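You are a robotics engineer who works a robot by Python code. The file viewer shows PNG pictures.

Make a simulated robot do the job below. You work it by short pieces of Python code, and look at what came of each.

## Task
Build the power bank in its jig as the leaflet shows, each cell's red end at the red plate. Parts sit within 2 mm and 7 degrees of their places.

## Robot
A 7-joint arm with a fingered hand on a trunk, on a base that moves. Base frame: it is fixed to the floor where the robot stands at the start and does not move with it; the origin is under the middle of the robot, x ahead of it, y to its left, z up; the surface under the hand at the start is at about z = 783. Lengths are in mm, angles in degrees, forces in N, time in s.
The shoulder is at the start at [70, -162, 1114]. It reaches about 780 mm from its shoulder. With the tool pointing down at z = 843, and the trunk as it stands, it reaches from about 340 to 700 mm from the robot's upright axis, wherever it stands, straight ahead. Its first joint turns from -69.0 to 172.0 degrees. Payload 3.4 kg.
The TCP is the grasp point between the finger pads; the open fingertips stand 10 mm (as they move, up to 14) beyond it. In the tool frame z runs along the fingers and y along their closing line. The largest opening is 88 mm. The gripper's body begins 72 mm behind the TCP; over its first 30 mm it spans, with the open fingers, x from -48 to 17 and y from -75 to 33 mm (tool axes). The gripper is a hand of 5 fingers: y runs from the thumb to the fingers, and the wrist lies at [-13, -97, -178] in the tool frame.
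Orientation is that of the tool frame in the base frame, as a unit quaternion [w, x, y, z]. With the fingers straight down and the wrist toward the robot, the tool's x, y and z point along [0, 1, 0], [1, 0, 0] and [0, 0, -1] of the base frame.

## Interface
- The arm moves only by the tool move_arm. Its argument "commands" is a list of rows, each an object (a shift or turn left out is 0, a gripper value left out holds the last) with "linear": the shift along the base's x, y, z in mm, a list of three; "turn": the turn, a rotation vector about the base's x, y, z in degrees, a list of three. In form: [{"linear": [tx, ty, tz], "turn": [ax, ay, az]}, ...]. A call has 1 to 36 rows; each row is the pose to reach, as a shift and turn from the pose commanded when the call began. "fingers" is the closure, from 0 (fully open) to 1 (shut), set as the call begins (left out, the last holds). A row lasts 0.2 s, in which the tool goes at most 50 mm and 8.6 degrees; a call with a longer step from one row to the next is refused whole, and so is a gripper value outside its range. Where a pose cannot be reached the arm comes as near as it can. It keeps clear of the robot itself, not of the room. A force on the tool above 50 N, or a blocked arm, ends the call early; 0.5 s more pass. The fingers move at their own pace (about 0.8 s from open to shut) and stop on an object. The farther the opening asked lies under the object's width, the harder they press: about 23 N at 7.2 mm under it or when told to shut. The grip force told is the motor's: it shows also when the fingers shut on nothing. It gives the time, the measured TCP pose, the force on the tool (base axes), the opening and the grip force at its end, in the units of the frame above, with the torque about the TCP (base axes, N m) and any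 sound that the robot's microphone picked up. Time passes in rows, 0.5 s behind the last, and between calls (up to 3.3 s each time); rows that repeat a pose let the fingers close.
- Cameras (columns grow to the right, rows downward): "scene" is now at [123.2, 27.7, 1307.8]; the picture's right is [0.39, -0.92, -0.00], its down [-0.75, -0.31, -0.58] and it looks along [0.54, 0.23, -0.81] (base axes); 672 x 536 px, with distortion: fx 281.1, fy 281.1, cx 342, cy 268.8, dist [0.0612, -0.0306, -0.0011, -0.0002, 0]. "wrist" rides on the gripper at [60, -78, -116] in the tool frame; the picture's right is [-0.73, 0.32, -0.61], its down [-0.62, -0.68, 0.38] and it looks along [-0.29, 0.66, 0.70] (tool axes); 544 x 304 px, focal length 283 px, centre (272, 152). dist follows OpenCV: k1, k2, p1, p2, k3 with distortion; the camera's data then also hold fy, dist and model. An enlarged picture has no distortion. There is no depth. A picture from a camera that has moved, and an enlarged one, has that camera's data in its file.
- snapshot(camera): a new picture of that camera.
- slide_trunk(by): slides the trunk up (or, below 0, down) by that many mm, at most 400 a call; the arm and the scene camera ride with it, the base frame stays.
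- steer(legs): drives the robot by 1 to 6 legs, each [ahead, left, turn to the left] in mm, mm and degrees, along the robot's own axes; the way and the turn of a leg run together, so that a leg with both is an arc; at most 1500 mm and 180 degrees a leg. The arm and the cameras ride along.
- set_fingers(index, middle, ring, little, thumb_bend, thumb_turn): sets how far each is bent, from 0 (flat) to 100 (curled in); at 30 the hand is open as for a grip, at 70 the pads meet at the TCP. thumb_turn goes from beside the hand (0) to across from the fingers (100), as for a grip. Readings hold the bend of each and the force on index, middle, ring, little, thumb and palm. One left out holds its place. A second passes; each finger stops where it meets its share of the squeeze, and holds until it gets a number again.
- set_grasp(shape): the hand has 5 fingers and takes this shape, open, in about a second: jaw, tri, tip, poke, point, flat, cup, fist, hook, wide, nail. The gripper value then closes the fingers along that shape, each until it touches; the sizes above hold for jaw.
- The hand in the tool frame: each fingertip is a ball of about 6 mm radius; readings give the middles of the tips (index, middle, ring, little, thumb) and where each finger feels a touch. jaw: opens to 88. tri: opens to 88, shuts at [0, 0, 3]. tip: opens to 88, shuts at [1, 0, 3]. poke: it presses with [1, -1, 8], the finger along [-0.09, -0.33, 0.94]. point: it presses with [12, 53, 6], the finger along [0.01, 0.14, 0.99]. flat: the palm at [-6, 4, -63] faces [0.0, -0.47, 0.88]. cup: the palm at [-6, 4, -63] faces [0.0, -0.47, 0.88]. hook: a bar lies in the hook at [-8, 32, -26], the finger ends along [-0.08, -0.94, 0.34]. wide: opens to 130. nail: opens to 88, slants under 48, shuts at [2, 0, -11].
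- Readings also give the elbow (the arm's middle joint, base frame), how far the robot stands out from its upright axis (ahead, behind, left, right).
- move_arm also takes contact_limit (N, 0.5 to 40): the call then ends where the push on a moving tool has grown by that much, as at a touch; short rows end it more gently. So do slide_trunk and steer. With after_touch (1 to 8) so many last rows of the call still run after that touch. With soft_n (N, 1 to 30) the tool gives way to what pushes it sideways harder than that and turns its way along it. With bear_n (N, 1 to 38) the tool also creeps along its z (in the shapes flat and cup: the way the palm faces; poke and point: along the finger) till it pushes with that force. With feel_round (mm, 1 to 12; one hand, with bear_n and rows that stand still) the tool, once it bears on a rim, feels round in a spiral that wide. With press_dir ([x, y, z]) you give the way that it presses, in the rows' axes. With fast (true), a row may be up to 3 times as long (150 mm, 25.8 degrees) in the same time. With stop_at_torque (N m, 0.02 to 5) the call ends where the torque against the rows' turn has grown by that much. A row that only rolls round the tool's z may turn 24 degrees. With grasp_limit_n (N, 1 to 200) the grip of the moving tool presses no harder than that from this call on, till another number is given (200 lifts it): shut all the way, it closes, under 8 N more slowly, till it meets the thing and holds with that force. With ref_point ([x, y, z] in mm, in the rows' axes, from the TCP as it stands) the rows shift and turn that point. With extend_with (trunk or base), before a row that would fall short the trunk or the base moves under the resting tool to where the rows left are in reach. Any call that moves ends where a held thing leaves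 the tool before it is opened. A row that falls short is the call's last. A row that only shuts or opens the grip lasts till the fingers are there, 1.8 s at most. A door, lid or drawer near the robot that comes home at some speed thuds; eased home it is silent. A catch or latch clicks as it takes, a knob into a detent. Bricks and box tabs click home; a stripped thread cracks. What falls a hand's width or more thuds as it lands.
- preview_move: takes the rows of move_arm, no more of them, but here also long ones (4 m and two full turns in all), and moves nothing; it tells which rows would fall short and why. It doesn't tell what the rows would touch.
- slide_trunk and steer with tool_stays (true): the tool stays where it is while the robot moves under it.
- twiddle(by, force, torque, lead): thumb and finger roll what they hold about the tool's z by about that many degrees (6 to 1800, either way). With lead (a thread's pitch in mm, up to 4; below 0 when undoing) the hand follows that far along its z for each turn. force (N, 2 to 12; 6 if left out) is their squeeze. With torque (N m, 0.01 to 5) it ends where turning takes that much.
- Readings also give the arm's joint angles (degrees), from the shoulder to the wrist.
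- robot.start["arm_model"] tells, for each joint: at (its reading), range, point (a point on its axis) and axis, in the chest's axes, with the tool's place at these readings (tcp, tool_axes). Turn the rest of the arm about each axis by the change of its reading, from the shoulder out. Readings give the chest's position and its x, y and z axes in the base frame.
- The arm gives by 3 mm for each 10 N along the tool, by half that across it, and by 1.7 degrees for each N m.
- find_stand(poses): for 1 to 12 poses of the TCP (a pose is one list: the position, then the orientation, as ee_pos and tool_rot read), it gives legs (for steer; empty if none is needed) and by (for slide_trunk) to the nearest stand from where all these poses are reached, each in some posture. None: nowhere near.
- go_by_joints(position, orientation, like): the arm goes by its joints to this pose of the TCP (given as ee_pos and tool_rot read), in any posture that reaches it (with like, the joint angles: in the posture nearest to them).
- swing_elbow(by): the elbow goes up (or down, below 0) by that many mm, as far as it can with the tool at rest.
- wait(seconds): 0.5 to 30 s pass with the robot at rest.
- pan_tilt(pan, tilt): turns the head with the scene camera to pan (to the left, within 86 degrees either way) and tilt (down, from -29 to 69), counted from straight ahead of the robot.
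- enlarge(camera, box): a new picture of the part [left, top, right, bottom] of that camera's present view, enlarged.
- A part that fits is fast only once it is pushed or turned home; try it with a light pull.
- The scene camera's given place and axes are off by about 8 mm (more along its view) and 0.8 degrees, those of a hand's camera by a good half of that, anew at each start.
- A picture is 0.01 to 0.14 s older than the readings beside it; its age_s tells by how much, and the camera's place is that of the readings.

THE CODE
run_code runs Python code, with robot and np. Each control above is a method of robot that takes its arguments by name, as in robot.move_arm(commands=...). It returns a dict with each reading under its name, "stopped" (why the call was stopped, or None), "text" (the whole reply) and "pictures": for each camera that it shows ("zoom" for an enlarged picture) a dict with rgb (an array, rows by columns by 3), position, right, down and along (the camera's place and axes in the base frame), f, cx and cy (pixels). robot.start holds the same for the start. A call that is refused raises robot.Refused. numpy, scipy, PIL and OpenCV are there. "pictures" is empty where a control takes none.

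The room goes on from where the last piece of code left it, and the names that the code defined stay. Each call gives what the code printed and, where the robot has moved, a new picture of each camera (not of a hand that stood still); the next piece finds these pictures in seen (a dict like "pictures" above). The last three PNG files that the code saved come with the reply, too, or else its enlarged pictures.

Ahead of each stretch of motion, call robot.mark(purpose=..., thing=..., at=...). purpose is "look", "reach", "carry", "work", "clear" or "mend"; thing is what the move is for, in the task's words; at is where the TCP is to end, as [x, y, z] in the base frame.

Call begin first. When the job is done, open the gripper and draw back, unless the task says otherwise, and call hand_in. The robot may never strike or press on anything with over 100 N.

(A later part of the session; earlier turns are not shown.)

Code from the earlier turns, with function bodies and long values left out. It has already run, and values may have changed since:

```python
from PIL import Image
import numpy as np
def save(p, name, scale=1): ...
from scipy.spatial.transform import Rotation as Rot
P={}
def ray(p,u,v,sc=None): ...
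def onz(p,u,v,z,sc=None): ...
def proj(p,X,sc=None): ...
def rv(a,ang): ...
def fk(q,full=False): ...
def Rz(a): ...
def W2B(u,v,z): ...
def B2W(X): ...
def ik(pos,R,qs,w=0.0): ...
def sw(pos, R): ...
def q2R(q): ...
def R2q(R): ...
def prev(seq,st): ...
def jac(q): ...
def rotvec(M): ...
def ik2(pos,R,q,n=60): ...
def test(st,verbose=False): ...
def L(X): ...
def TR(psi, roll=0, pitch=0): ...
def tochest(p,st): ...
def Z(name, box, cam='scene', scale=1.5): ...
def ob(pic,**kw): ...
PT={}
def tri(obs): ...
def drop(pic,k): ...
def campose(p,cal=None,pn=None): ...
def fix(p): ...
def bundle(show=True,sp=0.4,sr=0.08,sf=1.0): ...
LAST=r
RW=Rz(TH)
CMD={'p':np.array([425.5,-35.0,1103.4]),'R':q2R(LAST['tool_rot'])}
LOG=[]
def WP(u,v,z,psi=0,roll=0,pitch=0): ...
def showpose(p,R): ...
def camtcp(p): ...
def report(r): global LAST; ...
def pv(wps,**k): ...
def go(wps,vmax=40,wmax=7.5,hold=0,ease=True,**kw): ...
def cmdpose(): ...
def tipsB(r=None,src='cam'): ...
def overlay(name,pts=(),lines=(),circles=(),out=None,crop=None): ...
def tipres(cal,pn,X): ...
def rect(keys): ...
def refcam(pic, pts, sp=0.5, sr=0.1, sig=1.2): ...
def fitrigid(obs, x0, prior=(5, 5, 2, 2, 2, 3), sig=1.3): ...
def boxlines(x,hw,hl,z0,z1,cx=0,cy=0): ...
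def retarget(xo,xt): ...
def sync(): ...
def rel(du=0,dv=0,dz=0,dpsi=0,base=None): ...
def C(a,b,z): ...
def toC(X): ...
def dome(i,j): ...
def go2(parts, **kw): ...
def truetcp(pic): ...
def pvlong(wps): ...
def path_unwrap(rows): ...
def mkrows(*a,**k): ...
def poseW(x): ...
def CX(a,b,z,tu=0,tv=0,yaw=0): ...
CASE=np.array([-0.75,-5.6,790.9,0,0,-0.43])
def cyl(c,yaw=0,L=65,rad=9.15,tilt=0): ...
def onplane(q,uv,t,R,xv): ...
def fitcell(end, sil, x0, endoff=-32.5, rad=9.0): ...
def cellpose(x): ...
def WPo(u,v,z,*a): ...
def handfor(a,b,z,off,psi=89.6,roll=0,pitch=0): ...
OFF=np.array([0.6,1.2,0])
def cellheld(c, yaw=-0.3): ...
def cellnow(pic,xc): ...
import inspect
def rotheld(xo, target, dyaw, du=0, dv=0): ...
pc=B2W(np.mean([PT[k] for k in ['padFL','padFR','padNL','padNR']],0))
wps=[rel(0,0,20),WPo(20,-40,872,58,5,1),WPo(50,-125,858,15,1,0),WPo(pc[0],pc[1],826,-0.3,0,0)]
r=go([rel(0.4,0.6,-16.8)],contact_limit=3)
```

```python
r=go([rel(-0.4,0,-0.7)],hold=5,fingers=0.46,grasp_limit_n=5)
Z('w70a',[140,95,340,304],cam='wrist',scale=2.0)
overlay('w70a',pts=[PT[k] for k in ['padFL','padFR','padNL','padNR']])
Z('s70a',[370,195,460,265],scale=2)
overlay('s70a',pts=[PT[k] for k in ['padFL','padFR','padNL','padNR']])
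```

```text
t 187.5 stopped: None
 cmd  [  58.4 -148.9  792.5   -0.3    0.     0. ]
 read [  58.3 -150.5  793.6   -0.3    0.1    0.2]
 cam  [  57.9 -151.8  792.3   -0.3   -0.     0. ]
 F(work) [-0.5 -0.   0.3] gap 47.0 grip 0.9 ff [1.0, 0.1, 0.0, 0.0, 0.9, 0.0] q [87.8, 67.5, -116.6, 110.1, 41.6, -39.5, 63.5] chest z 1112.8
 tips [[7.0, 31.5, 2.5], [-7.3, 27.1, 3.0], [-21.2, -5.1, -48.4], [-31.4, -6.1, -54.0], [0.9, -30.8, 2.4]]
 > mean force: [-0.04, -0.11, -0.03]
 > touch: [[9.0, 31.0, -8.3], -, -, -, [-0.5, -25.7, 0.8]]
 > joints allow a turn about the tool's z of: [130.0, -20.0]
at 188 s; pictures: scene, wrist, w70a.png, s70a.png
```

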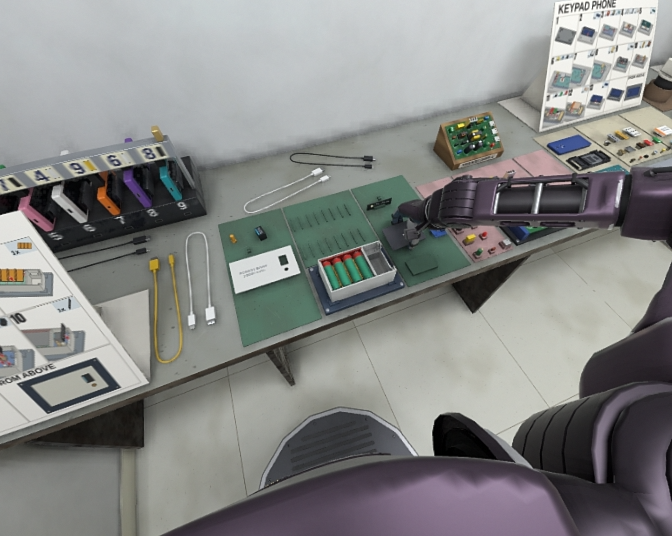

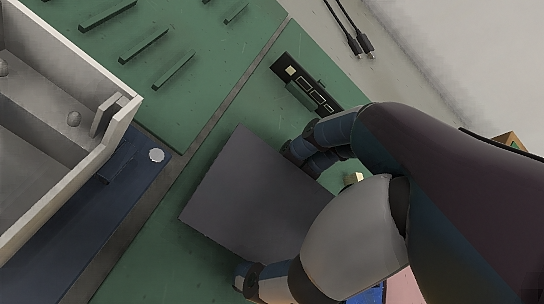

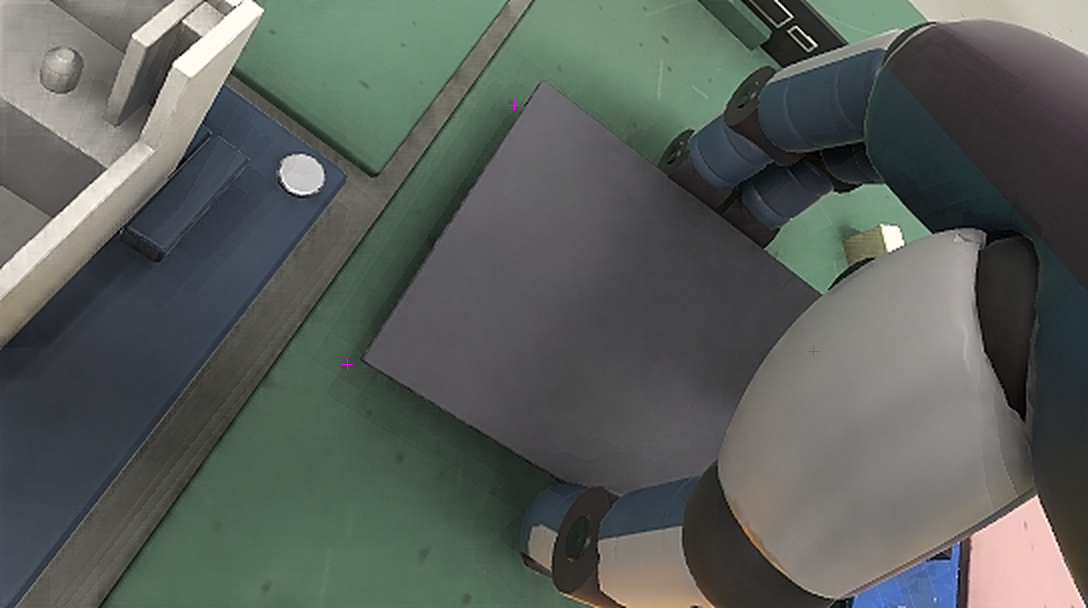

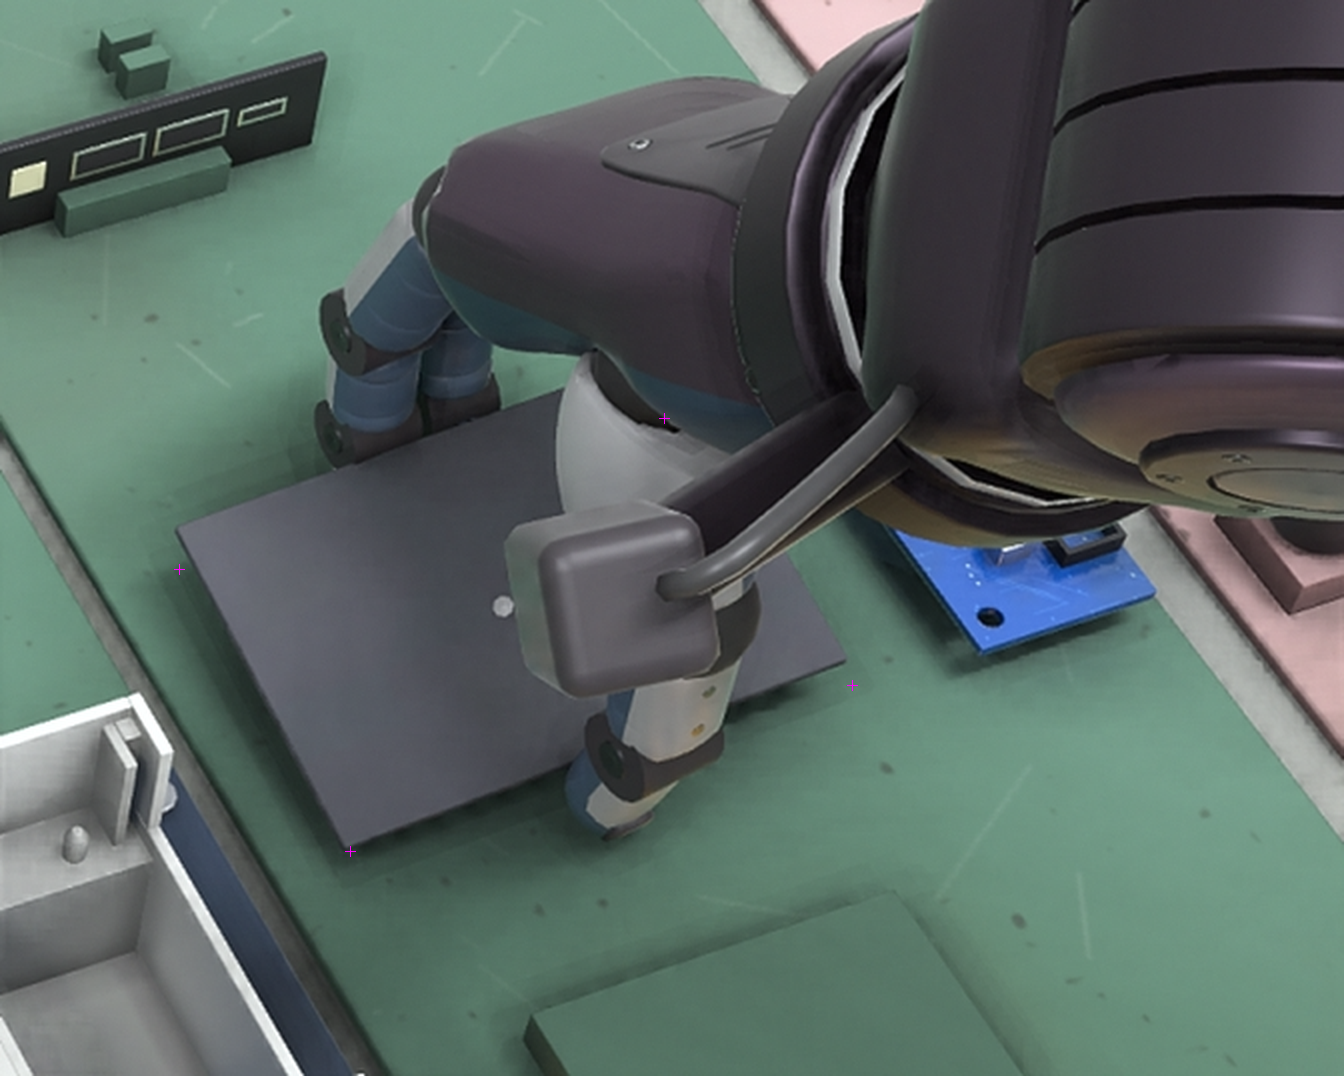

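```python
r=go([rel()],hold=3,fingers=0.54,grasp_limit_n=4)
Z('w71a',[140,95,340,304],cam='wrist',scale=2.0)
Z('s71a',[370,195,460,265],scale=2)
```

```text
t 188.5 stopped: None
 cmd  [  58.4 -148.9  792.5   -0.3    0.     0. ]
 read [  58.3 -150.5  793.7   -0.3    0.2    0.1]
 cam  [  57.9 -151.9  792.4   -0.3    0.     0. ]
 F(work) [ 0.5  0.2 -0.2] gap 45.0 grip 4.1 ff [3.1, 0.9, 0.1, 0.1, 3.9, 0.1] q [87.8, 67.5, -116.6, 110.1, 41.6, -39.6, 63.5] chest z 1112.8
 tips [[6.9, 29.5, 3.2], [-6.5, 25.3, 3.0], [-20.8, -4.9, -51.8], [-30.4, -4.9, -56.1], [0.1, -29.9, 3.5]]
 > mean force: [0.03, -0.07, 0.0]
 > touch: [[8.2, 30.7, -8.7], [-6.8, 32.8, -10.0], -, -, [0.4, -25.2, 2.0]]
 > joints allow a turn about the tool's z of: [130.0, -20.0]
at 189 s; pictures: scene, wrist, w71a.png, s71a.png
```

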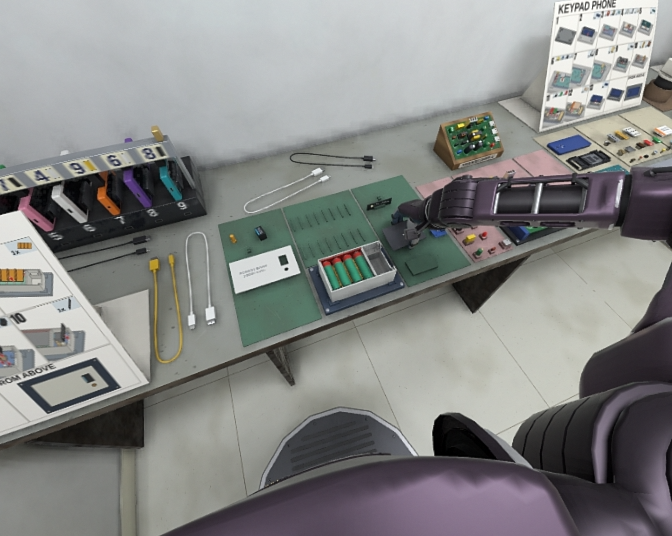

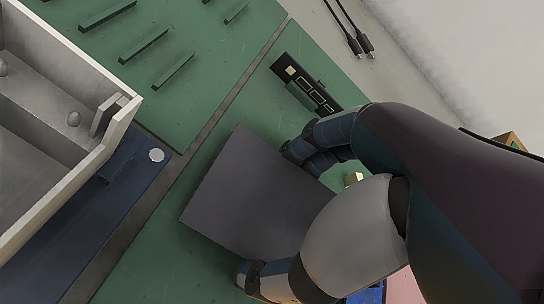

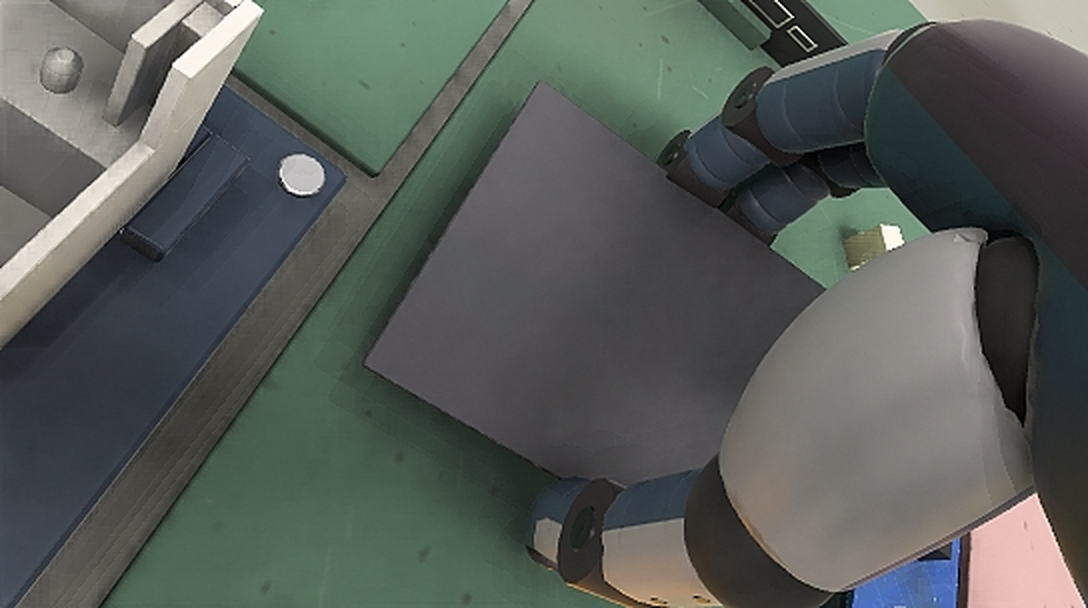

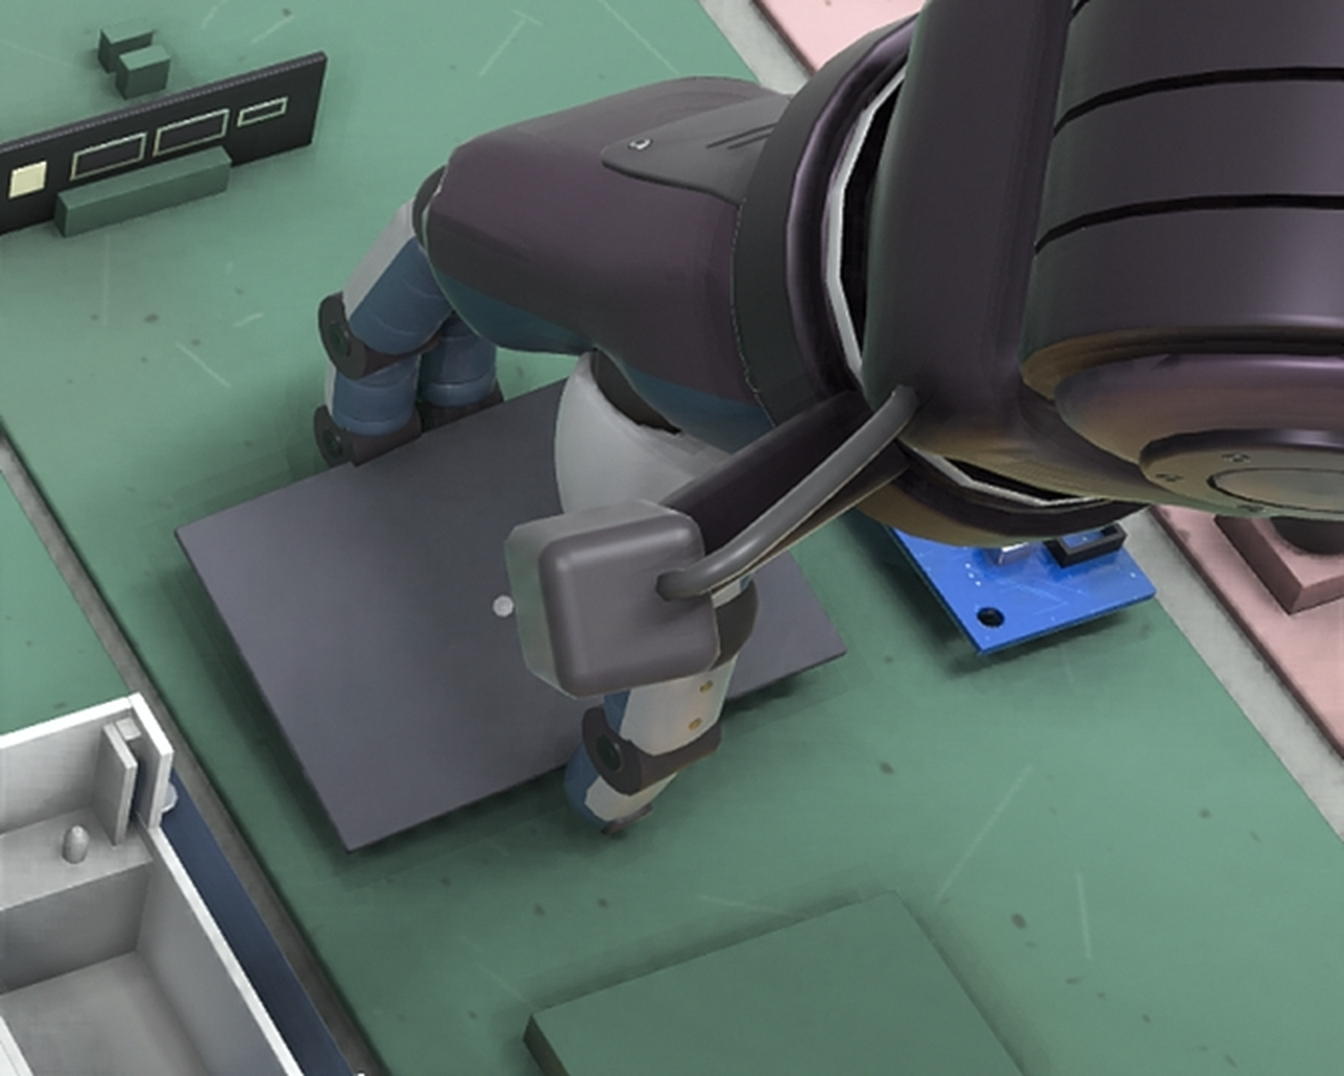

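```python
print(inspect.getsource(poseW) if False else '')
PW,PL=28.8,42.2
refcam('w71a',{'sFR':(301,175),'CFR':(256,3)})
refcam('s71a',{'hNL':(990,616),'CFR':(139,693)})
xp=fitrigid([('w71a',(PW,PL,0),(540,80)),('w71a',(-PW,PL,0),(364,364)),('s71a',(PW,PL,0),(174,531)),('s71a',(-PW,PL,0),(348,849)),('s71a',(-PW,-PL,0),(846,651))],[60,-151,796,0,-10,0],prior=(5,5,5,8,8,8))
t,R=truetcp('w71a'); tp,Rp=poseW(xp)
print(showpose(t,R)); print('pad in tool',R.T@(tp-t)); print(R.T@Rp)
for s in [(1,1),(1,-1),(-1,1),(-1,-1)]: print(s,B2W(tp+Rp@np.array([s[0]*PW,s[1]*PL,0])))
```

```text
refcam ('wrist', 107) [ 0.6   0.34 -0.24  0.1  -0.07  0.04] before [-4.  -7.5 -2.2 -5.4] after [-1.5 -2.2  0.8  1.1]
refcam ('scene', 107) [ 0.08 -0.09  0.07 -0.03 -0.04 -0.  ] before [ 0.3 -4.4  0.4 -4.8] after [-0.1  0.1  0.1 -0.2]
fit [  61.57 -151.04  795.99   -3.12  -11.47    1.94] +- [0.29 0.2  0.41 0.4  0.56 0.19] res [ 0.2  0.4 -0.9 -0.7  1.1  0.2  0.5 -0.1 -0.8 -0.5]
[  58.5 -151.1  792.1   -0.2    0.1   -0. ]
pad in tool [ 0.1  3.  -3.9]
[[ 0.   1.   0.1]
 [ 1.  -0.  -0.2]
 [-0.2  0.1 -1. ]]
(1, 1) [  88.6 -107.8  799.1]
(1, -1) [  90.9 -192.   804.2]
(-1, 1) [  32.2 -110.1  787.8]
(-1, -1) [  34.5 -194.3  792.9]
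at 189 s; pictures: none, as the robot has not moved
```

```python
def held(xp,pic):
    t,R=truetcp(pic); tp,Rp=poseW(xp); return (R.T@(tp-t),R.T@Rp)
def handat(H,tp,Rp,off=OFF):
    R=Rp@H[1].T; return (tp-R@H[0]+RW@np.array(off),R)
def RC(tu=0,tv=0,yaw=0):
    return poseW(CASE)[1]@Rz(yaw)@Rot.from_euler('y',tv,degrees=True).as_matrix()@Rot.from_euler('x',tu,degrees=True).as_matrix()
H=held(xp,'w71a')
Rt=RC(15,-10.5)
cor=np.array([-PW,-PL,0])
tp=C(-28.3,-22.9,41.3)-Rt@cor
hp=handat(H,tp,Rt,[0,0,0])
print('centre',toC(tp),'hand',showpose(*hp))
for s in [(1,1),(1,-1),(-1,1),(-1,-1)]: print(s,toC(tp+Rt@np.array([s[0]*PW,s[1]*PL,0])))
for tip in LAST['fingertips']: print(toC(hp[0]+hp[1]@np.array(tip)))
hv=handat(H,tp+np.array([0,0,9])+RW@np.array([0,1.5,0]),Rt,[0.3,1.8,0])
wps=[rel(0,0,22),(W2B(50,-128,868),CMD['R']),(hv[0]+RW@np.array([10,-45,20]),RW@TR(0,0,0)),hv]
wps[2]=(wps[2][0],Rot.from_rotvec(0.6*Rot.from_matrix(hv[1]@CMD['R'].T).as_rotvec()).as_matrix()@CMD['R'])
for w in wps: print(showpose(*w))
pv(wps,vmax=30)
```

```text
centre [-2.  17.9 57.3] hand [ -5.7  13.4 844.5   0.8  18.3   1. ]
(1, 1) [24.4 58.6 73.3]
(1, -1) [ 28.3 -22.9  51.8]
(-1, 1) [-32.3  58.6  62.8]
(-1, -1) [-28.3 -22.9  41.3]
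[24.2 27.1 52.2]
[20.2 14.2 48.2]
[ -8.5 -17.2  96.3]
[ -8.2 -27.6  97.4]
[-35.1  19.5  50.8]
[  58.4 -148.9  814.5   -0.3    0.     0. ]
[  50.  -128.   868.    -0.3    0.     0. ]
[  4.6 -28.3 873.5   0.3  11.    0.7]
[ -5.4  16.7 853.5   0.8  18.3   1. ]
10 rows: every row is in reach
at 189 s; pictures: scene, wrist
```

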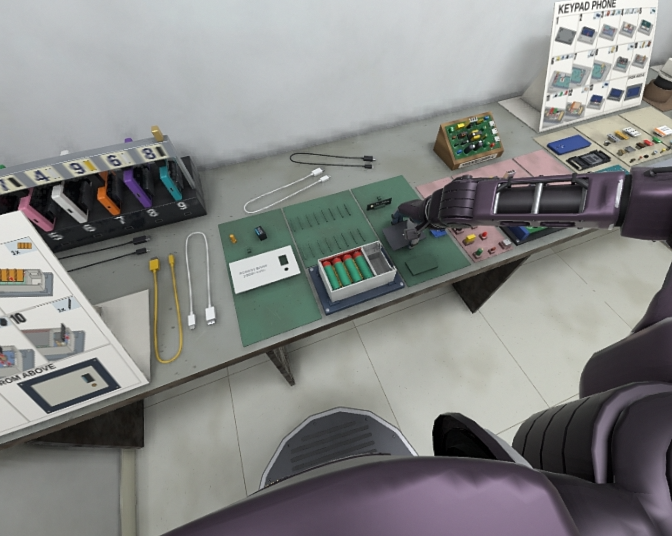

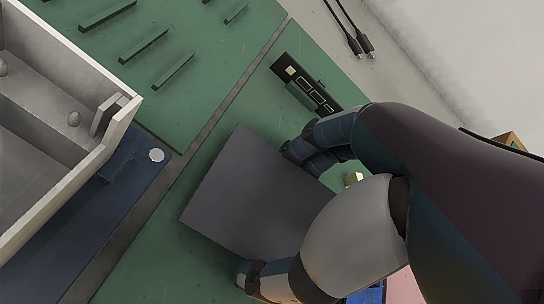

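```python
Rt=RC(15,-12.5); tp=C(-28.3,-22.9,41.3)-Rt@cor
hv=handat(H,tp+np.array([0,0,9])+RW@np.array([0,1.5,0]),Rt,[0.3,1.8,0])
wps[-1]=hv
robot.mark(purpose='carry',thing='pad',at=[float(x) for x in hv[0]-np.array([0,0,9])])
r=go(wps,vmax=30)
def padlines(tp,Rp,hw=PW,hl=PL): return [[tp+Rp@np.array([s[0]*hw,s[1]*hl,0]) for s in [(1,1),(1,-1),(-1,-1),(-1,1),(1,1)]]]
t,R=LOG[-1]['cam']; L_=padlines(t+R@H[0],R@H[1])
Z('w72a',[110,70,350,304],cam='wrist',scale=2.0)
Z('s72a',[300,225,405,315],scale=1.9)
overlay('w72a',pts=[PT[k] for k in ['CNL','CFL','CFR','CNR','sFL','iwLf','iwLn']],lines=L_)
overlay('s72a',pts=[PT[k] for k in ['CNL','CFL','CFR','CNR','sNL','sFL','sNR']],lines=L_)
```

```text
t 190.9 stopped: None
 cmd  [ -5.8  16.7 854.3   0.8  18.3  -0.9]
 read [ -3.3  17.  855.5   1.   18.6  -0.8]
 cam  [ -4.2  14.6 855.    0.9  18.5  -0.8]
 F(work) [ 0.2  0.4 -0.3] gap 44.6 grip 3.5 ff [2.9, 0.6, 0.0, 0.0, 3.5, 0.0] q [86.7, 63.9, -109.8, 136.8, 34.2, -50.8, 92.2] chest z 1112.3
 tips [[6.9, 29.5, 3.2], [-6.8, 25.5, 3.1], [-21.4, -4.0, -51.9], [-31.3, -5.4, -57.1], [0.1, -29.9, 3.5]]
 > touch: [[8.1, 31.0, -8.1], [-7.5, 32.8, -10.6], -, -, [1.5, -25.8, 2.5]]
 > joints allow a turn about the tool's z of: [130.0, -40.0]
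at 191 s; pictures: scene, wrist, w72a.png, s72a.png
```

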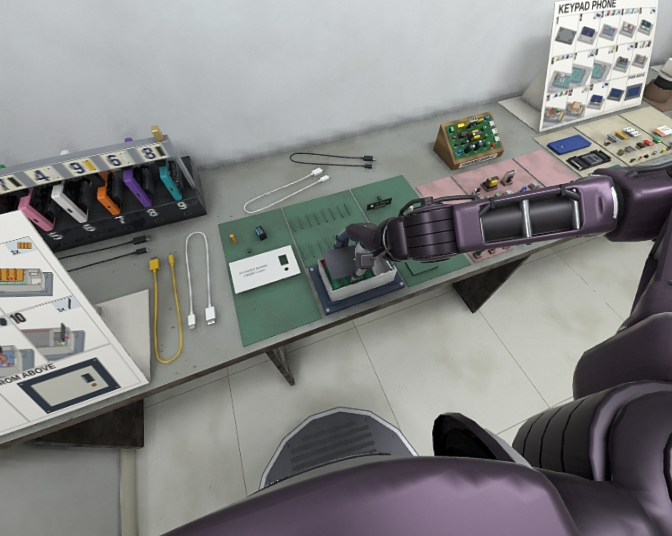

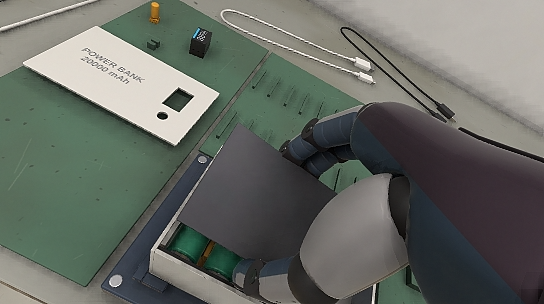

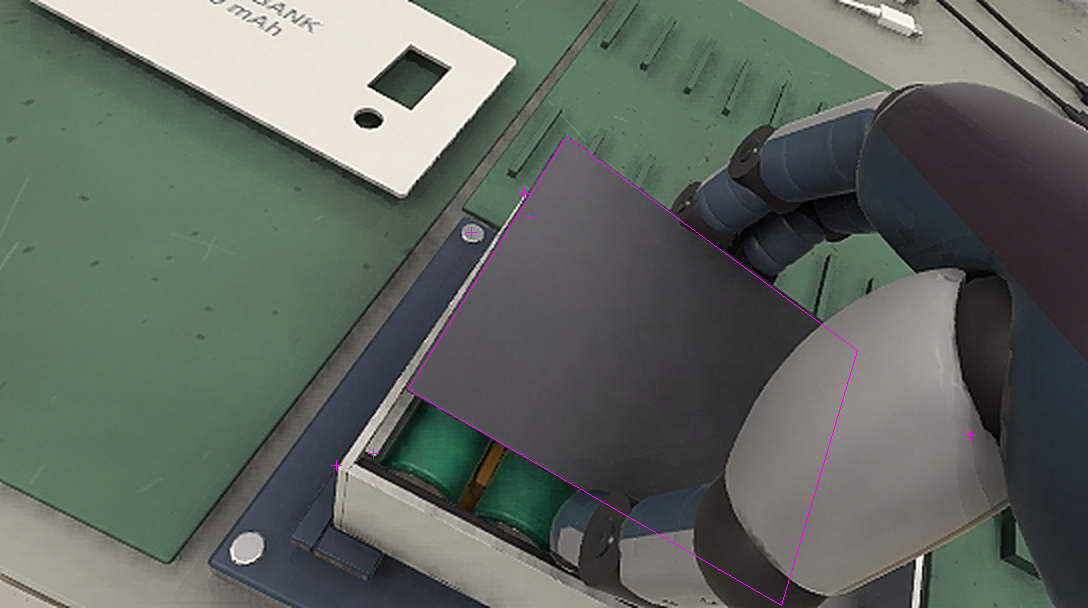

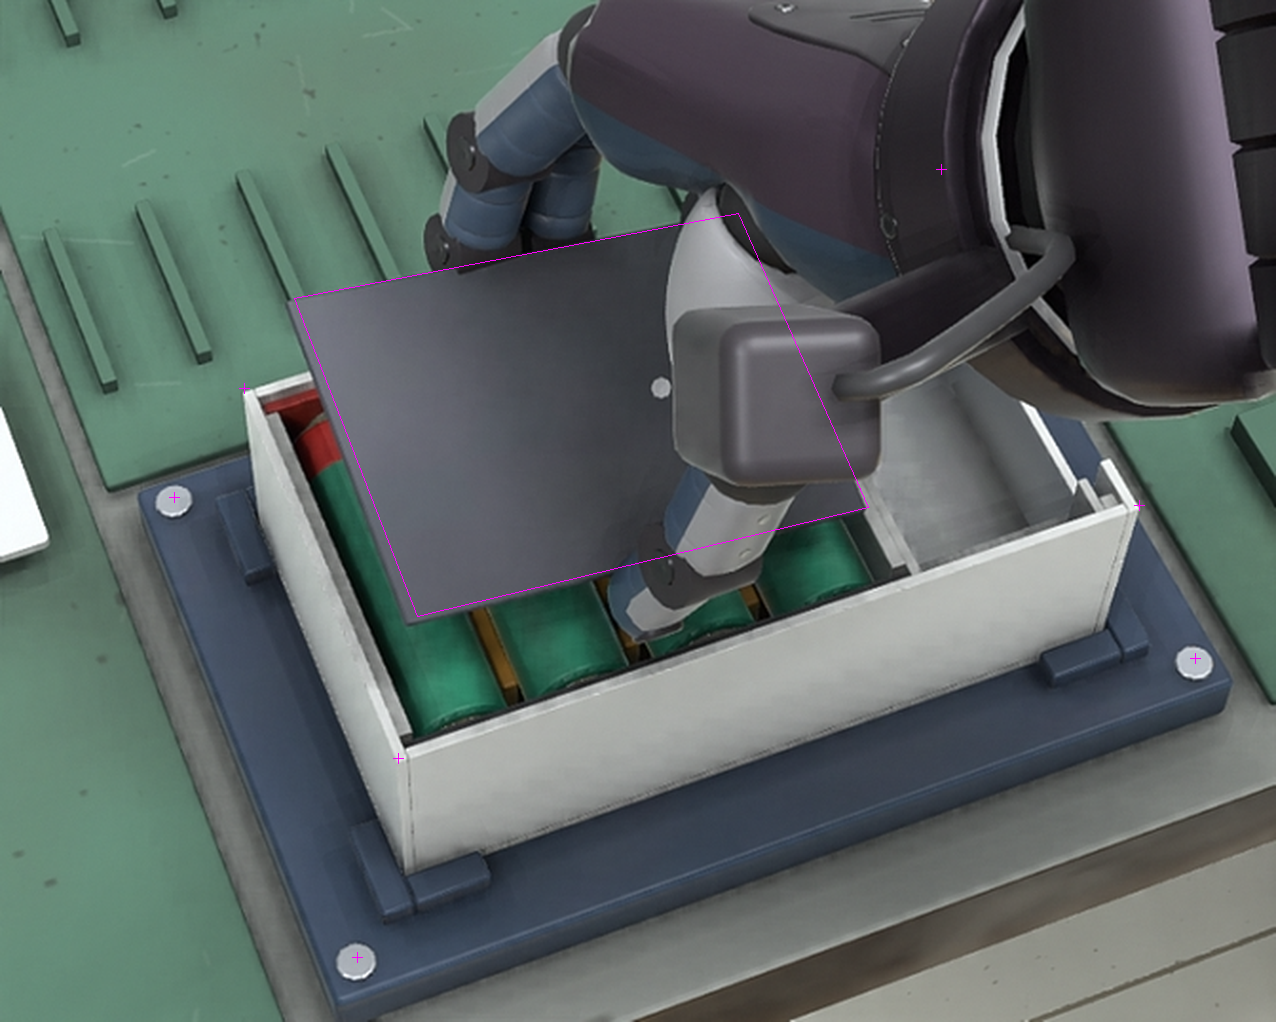

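```python
refcam('s72a',{'sFL':(173,501),'sNL':(356,961),'sNR':(1194,663),'CFL':(243,391)})
refcam('w72a',{'sFL':(472,233),'sNL':(247,548)})
x0=np.r_[B2W(t+R@H[0]),15,-12,0]
xp=fitrigid([('w72a',(PW,PL,0),(567,135)),('w72a',(-PW,PL,0),(408,388)),('s72a',(PW,PL,0),(292,298)),('s72a',(-PW,PL,0),(414,618)),('s72a',(-PW,-PL,0),(868,510))],x0,prior=(3,3,3,4,4,6))
tp_,Rp=poseW(xp)
for s in [(1,1),(1,-1),(-1,1),(-1,-1)]: print(s,toC(tp_+Rp@np.array([s[0]*PW,s[1]*PL,0])))
t,R=truetcp('w72a')
for s in [(1,1),(1,-1),(-1,1),(-1,-1)]: print(s,toC(t+R@H[0]+R@H[1]@np.array([s[0]*PW,s[1]*PL,0])))
for tip in LAST['fingertips']: print(toC(t+R@np.array(tip)))
```

```text
refcam ('scene', 108) [ 0.08 -0.1  -0.04 -0.06 -0.01  0.03] before [ 1.3 -3.1  1.4 -3.2  1.  -4.2  1.2 -2.1] after [ 0.2 -0.3 -0.2 -0.1 -0.1 -0.6  0.1  0.8]
refcam ('wrist', 108) [ 0.16  0.17  0.05  0.02 -0.02 -0.  ] before [-0.5 -0.9 -0.9 -1.8] after [ 0.1  0.1 -0.2 -0.3]
fit [ -1.55  13.8  859.9   15.   -12.18   1.05] +- [0.28 0.13 0.41 0.41 0.56 0.19] res [ 0.7  0.1 -0.4  0.  -0.   0.5  0.1 -0.2 -0.3 -0.2]
(1, 1) [25.  60.1 85.8]
(1, -1) [ 29.4 -21.4  64.5]
(-1, 1) [-31.3  60.2  73.5]
(-1, -1) [-26.9 -21.3  52.2]
(1, 1) [25.2 60.2 85. ]
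(1, -1) [ 30.1 -21.2  63.3]
(-1, 1) [-31.1  60.1  72.6]
(-1, -1) [-26.2 -21.3  50.9]
[25.8 28.7 63.8]
[22.2 15.6 59.5]
[ -7.3 -16.4 106.5]
[ -8.4 -27.5 108.3]
[-33.4  21.   60.4]
at 191 s; pictures: none, as the robot has not moved
```

```python
r=go([rel(-1.7,-0.2,-9.8),rel(-1.7,-1.4,-9.8)],contact_limit=2.5)
t,R=LOG[-1]['cam']; L_=padlines(t+R@H[0],R@H[1])
print([toC(p) for p in L_[0][:4]])
Z('s73a',[300,225,405,315],scale=1.9)
overlay('s73a',pts=[PT[k] for k in ['sNL','sFL','sNR']]+[C(-28.3,-23.45,41.5)],lines=[[C(-34,-23.45,43.1),C(0,-23.45,43.1)]])
```

```text
t 192.1 stopped: stopped in row 1: the force on the tool changed by as much as was asked; the commanded pose now lies on the row's line, as far along as the tool got
 cmd  [ -7.5  15.3 844.5   0.8  18.3  -0.9]
 read [ -6.8  14.6 847.3   1.   18.6  -0.8]
 cam  [ -5.6  12.6 846.2   1.   18.4  -0.8]
 F(work) [0.  0.  1.1] gap 44.4 grip 4.4 ff [3.1, 0.7, 0.0, 0.0, 5.1, 0.0] q [87.1, 64.0, -111.7, 136.6, 32.6, -49.9, 93.2] chest z 1108.1
 tips [[6.9, 29.5, 3.2], [-6.8, 25.5, 3.1], [-21.4, -4.0, -51.9], [-31.3, -5.4, -57.1], [0.1, -29.9, 3.5]]
 > touch: [[8.3, 30.8, -9.0], [-6.3, 31.6, -11.1], -, -, [-0.5, -26.5, 2.9]]
 > joints allow a turn about the tool's z of: [130.0, -40.0]
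 > stopped in row 1: the force on the tool changed by as much as was asked; the commanded pose now lies on the row's line, as far along as the tool got
[array([23.7, 57.9, 76. ]), array([ 28.7, -23.5,  54.5]), array([-27.6, -23.7,  42.1]), array([-32.6,  57.7,  63.7])]
at 192 s; pictures: scene, wrist, s73a.png
```

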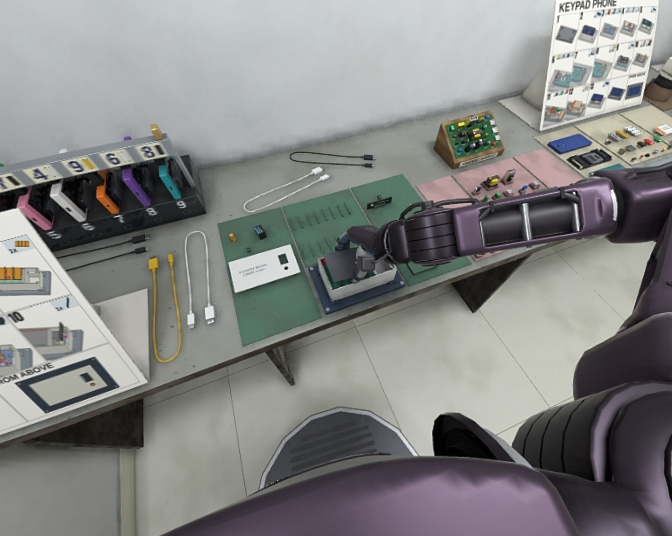

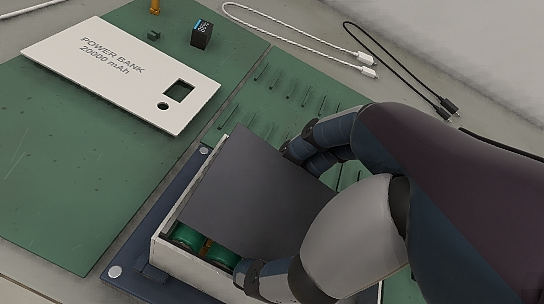

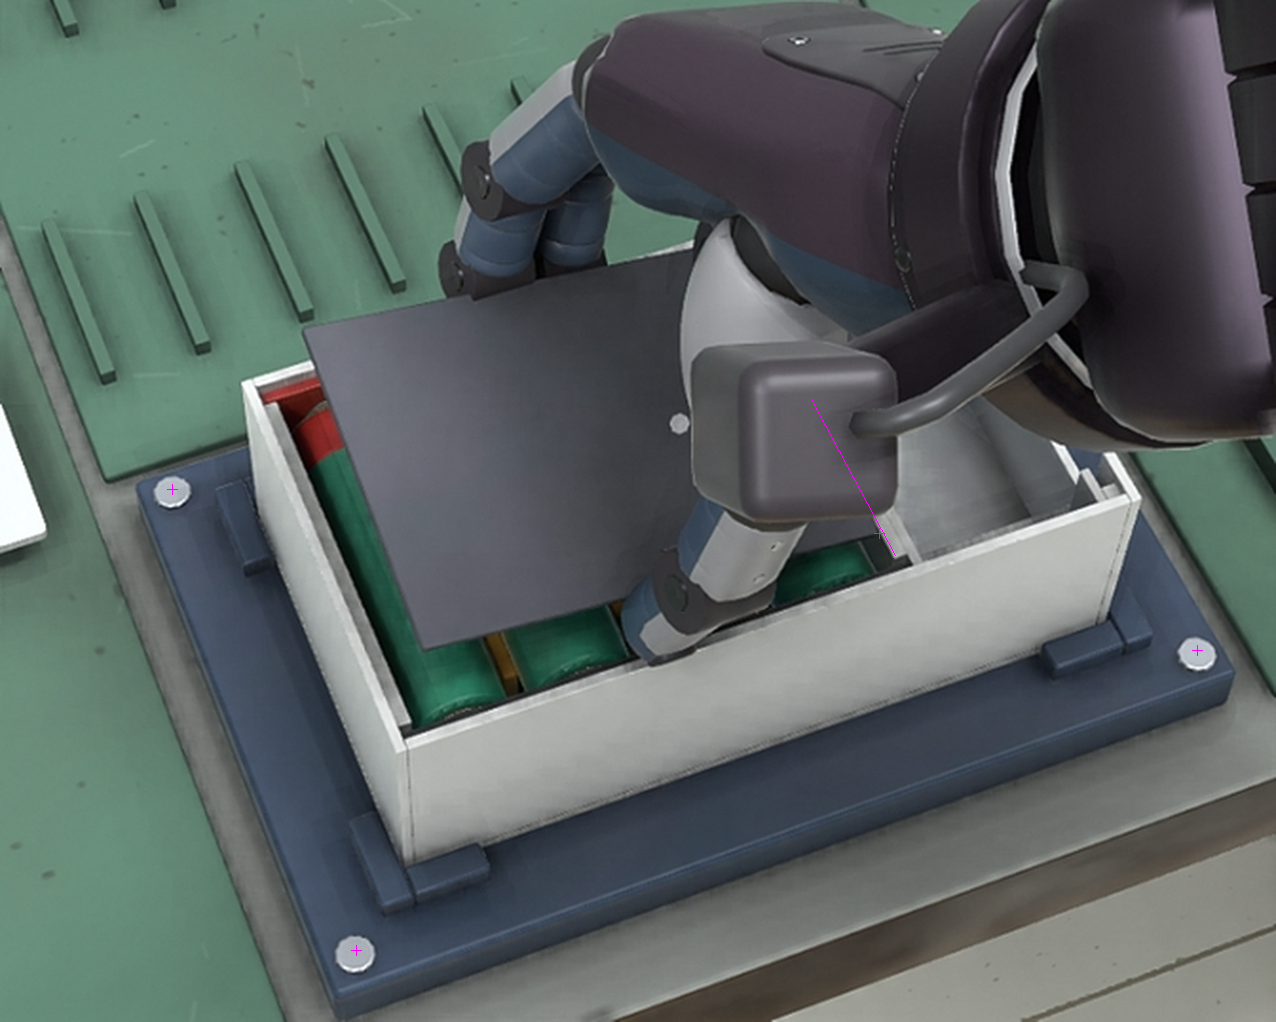

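```python
sync()
Z('s73b',[362,262,386,282],scale=2)
im=Image.fromarray(P['s73b']['rgb']); print(im.size)
refcam('s73a',{'sFL':(172,492),'sNL':(355,954),'sNR':(1196,655),'CFL':(242,382)})
overlay('s73b',pts=[C(-28.3,-23.45,41.5)],lines=[[C(-34,-23.45,43.1),C(0,-23.45,43.1)]],out='o73')
```

```text
sync [ -7.5  15.3 844.5] -> [ -7.3  15.5 847.2]
(672, 538)
refcam ('scene', 109) [ 0.05 -0.07  0.13 -0.07 -0.01  0.04] before [ 0.9 -2.8  1.6 -3.7  2.  -4.6  1.  -3. ] after [-0.3  0.3 -0.1 -0.3  0.5 -0.4 -0.1  0.3]
at 192 s; pictures: scene, wrist, s73b.png, o73.png
```

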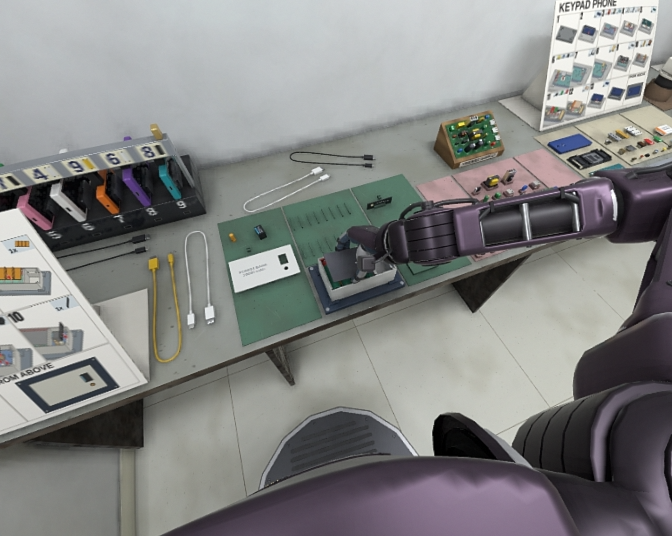

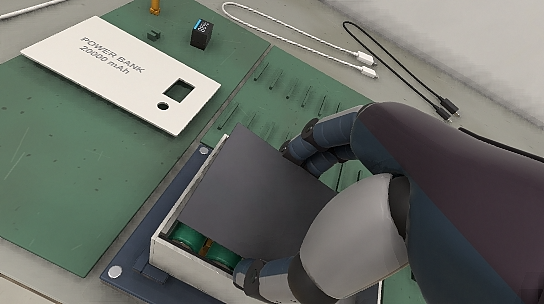

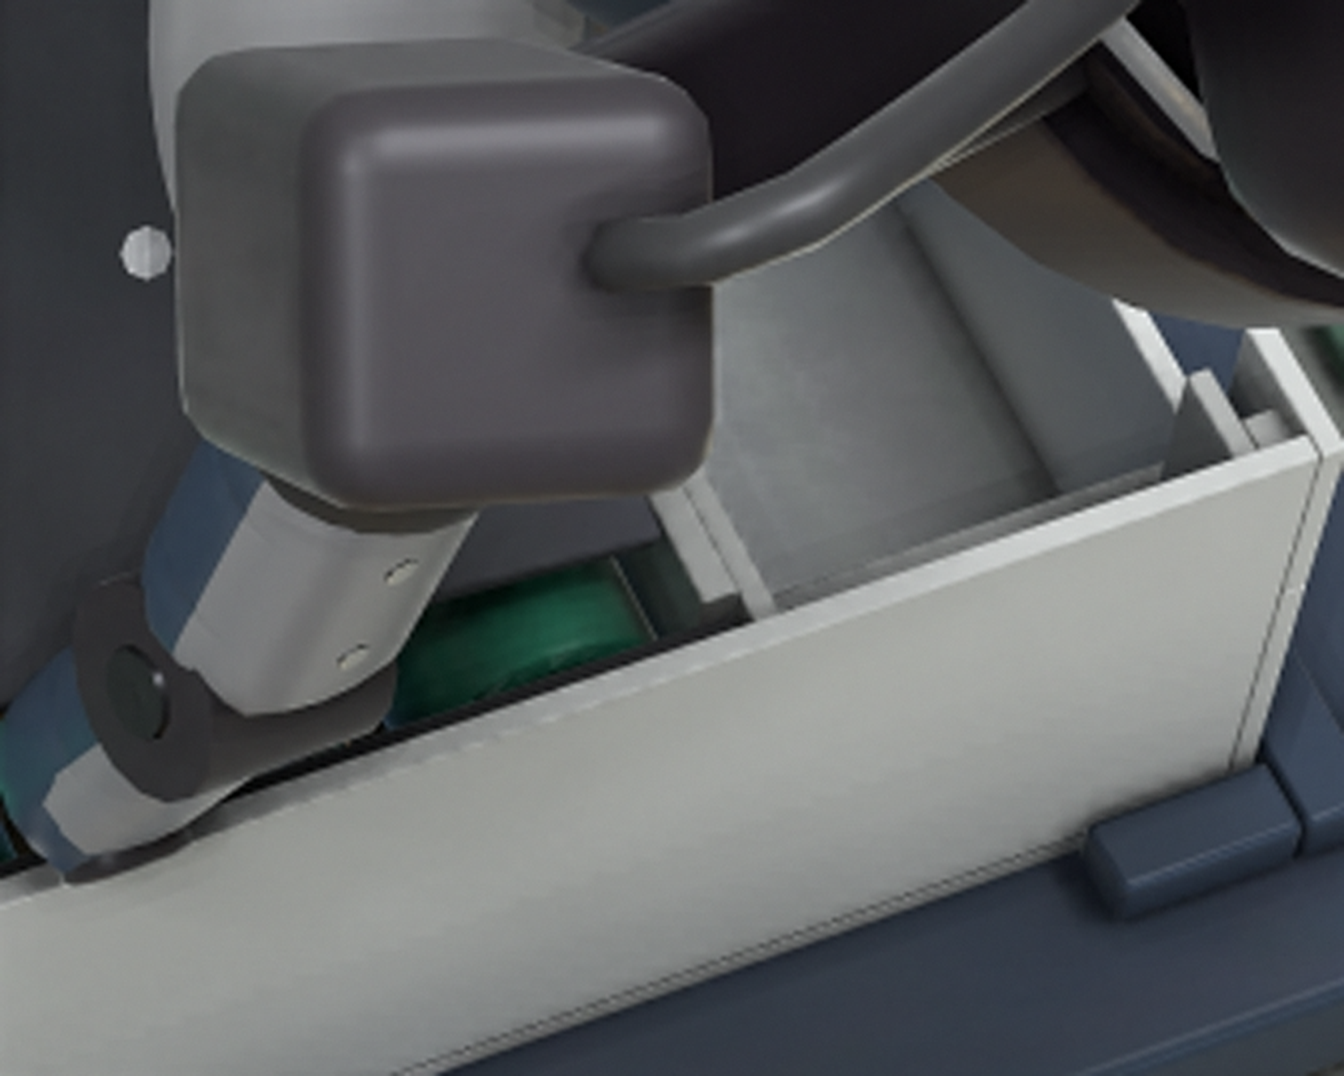

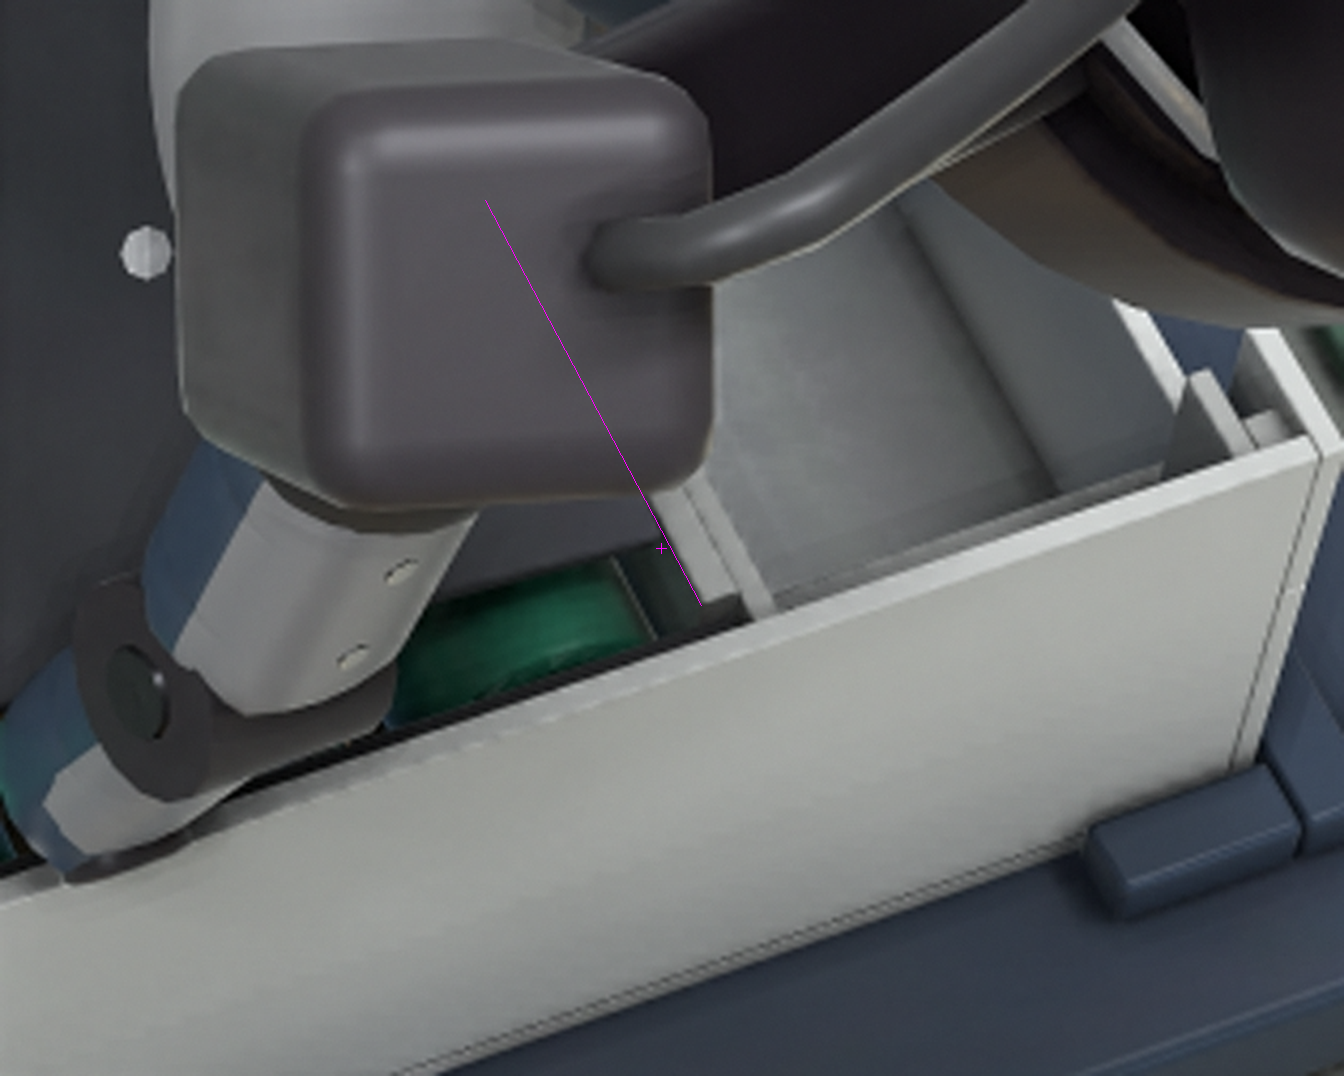

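```python
robot.mark(purpose='clear',thing='pad',at=[float(x) for x in CMD['p']+np.array([0,0,3])])
r=go([rel(1.5,0,2.5)],hold=4,fingers=0.17)
Z('w74a',[110,70,350,304],cam='wrist',scale=2.0)
Z('s74a',[300,225,405,315],scale=1.9)
L_=padlines(C(0,19.55,40.8),RC())
overlay('w74a',pts=[PT[k] for k in ['CNL','CFL','sFL','sNL']],lines=L_)
overlay('s74a',pts=[PT[k] for k in ['sNL','sFL','sNR']],lines=L_)
```

```text
t 193.3 stopped: None
 cmd  [ -5.8  15.5 849.7   0.8  18.3  -0.9]
 read [ -5.3  14.  848.4   1.   18.6  -0.8]
 cam  [ -4.9  12.  848.1   0.9  18.5  -0.8]
 F(work) [-0.2  0.5 -0.5] gap 73.2 grip 0.0 ff [0.0, 0.0, 0.0, 0.0, 0.1, 0.0] q [87.4, 64.0, -111.6, 136.6, 33.2, -50.0, 92.9] chest z 1108.1
 tips [[7.9, 42.4, 3.1], [-6.5, 41.9, 3.1], [-21.0, -6.3, -46.9], [-30.2, -6.3, -53.2], [-0.7, -43.5, 2.0]]
 > mean force: [-0.09, 0.43, 0.04]
 > joints allow a turn about the tool's z of: [130.0, -40.0]
at 193 s; pictures: scene, wrist, w74a.png, s74a.png
```

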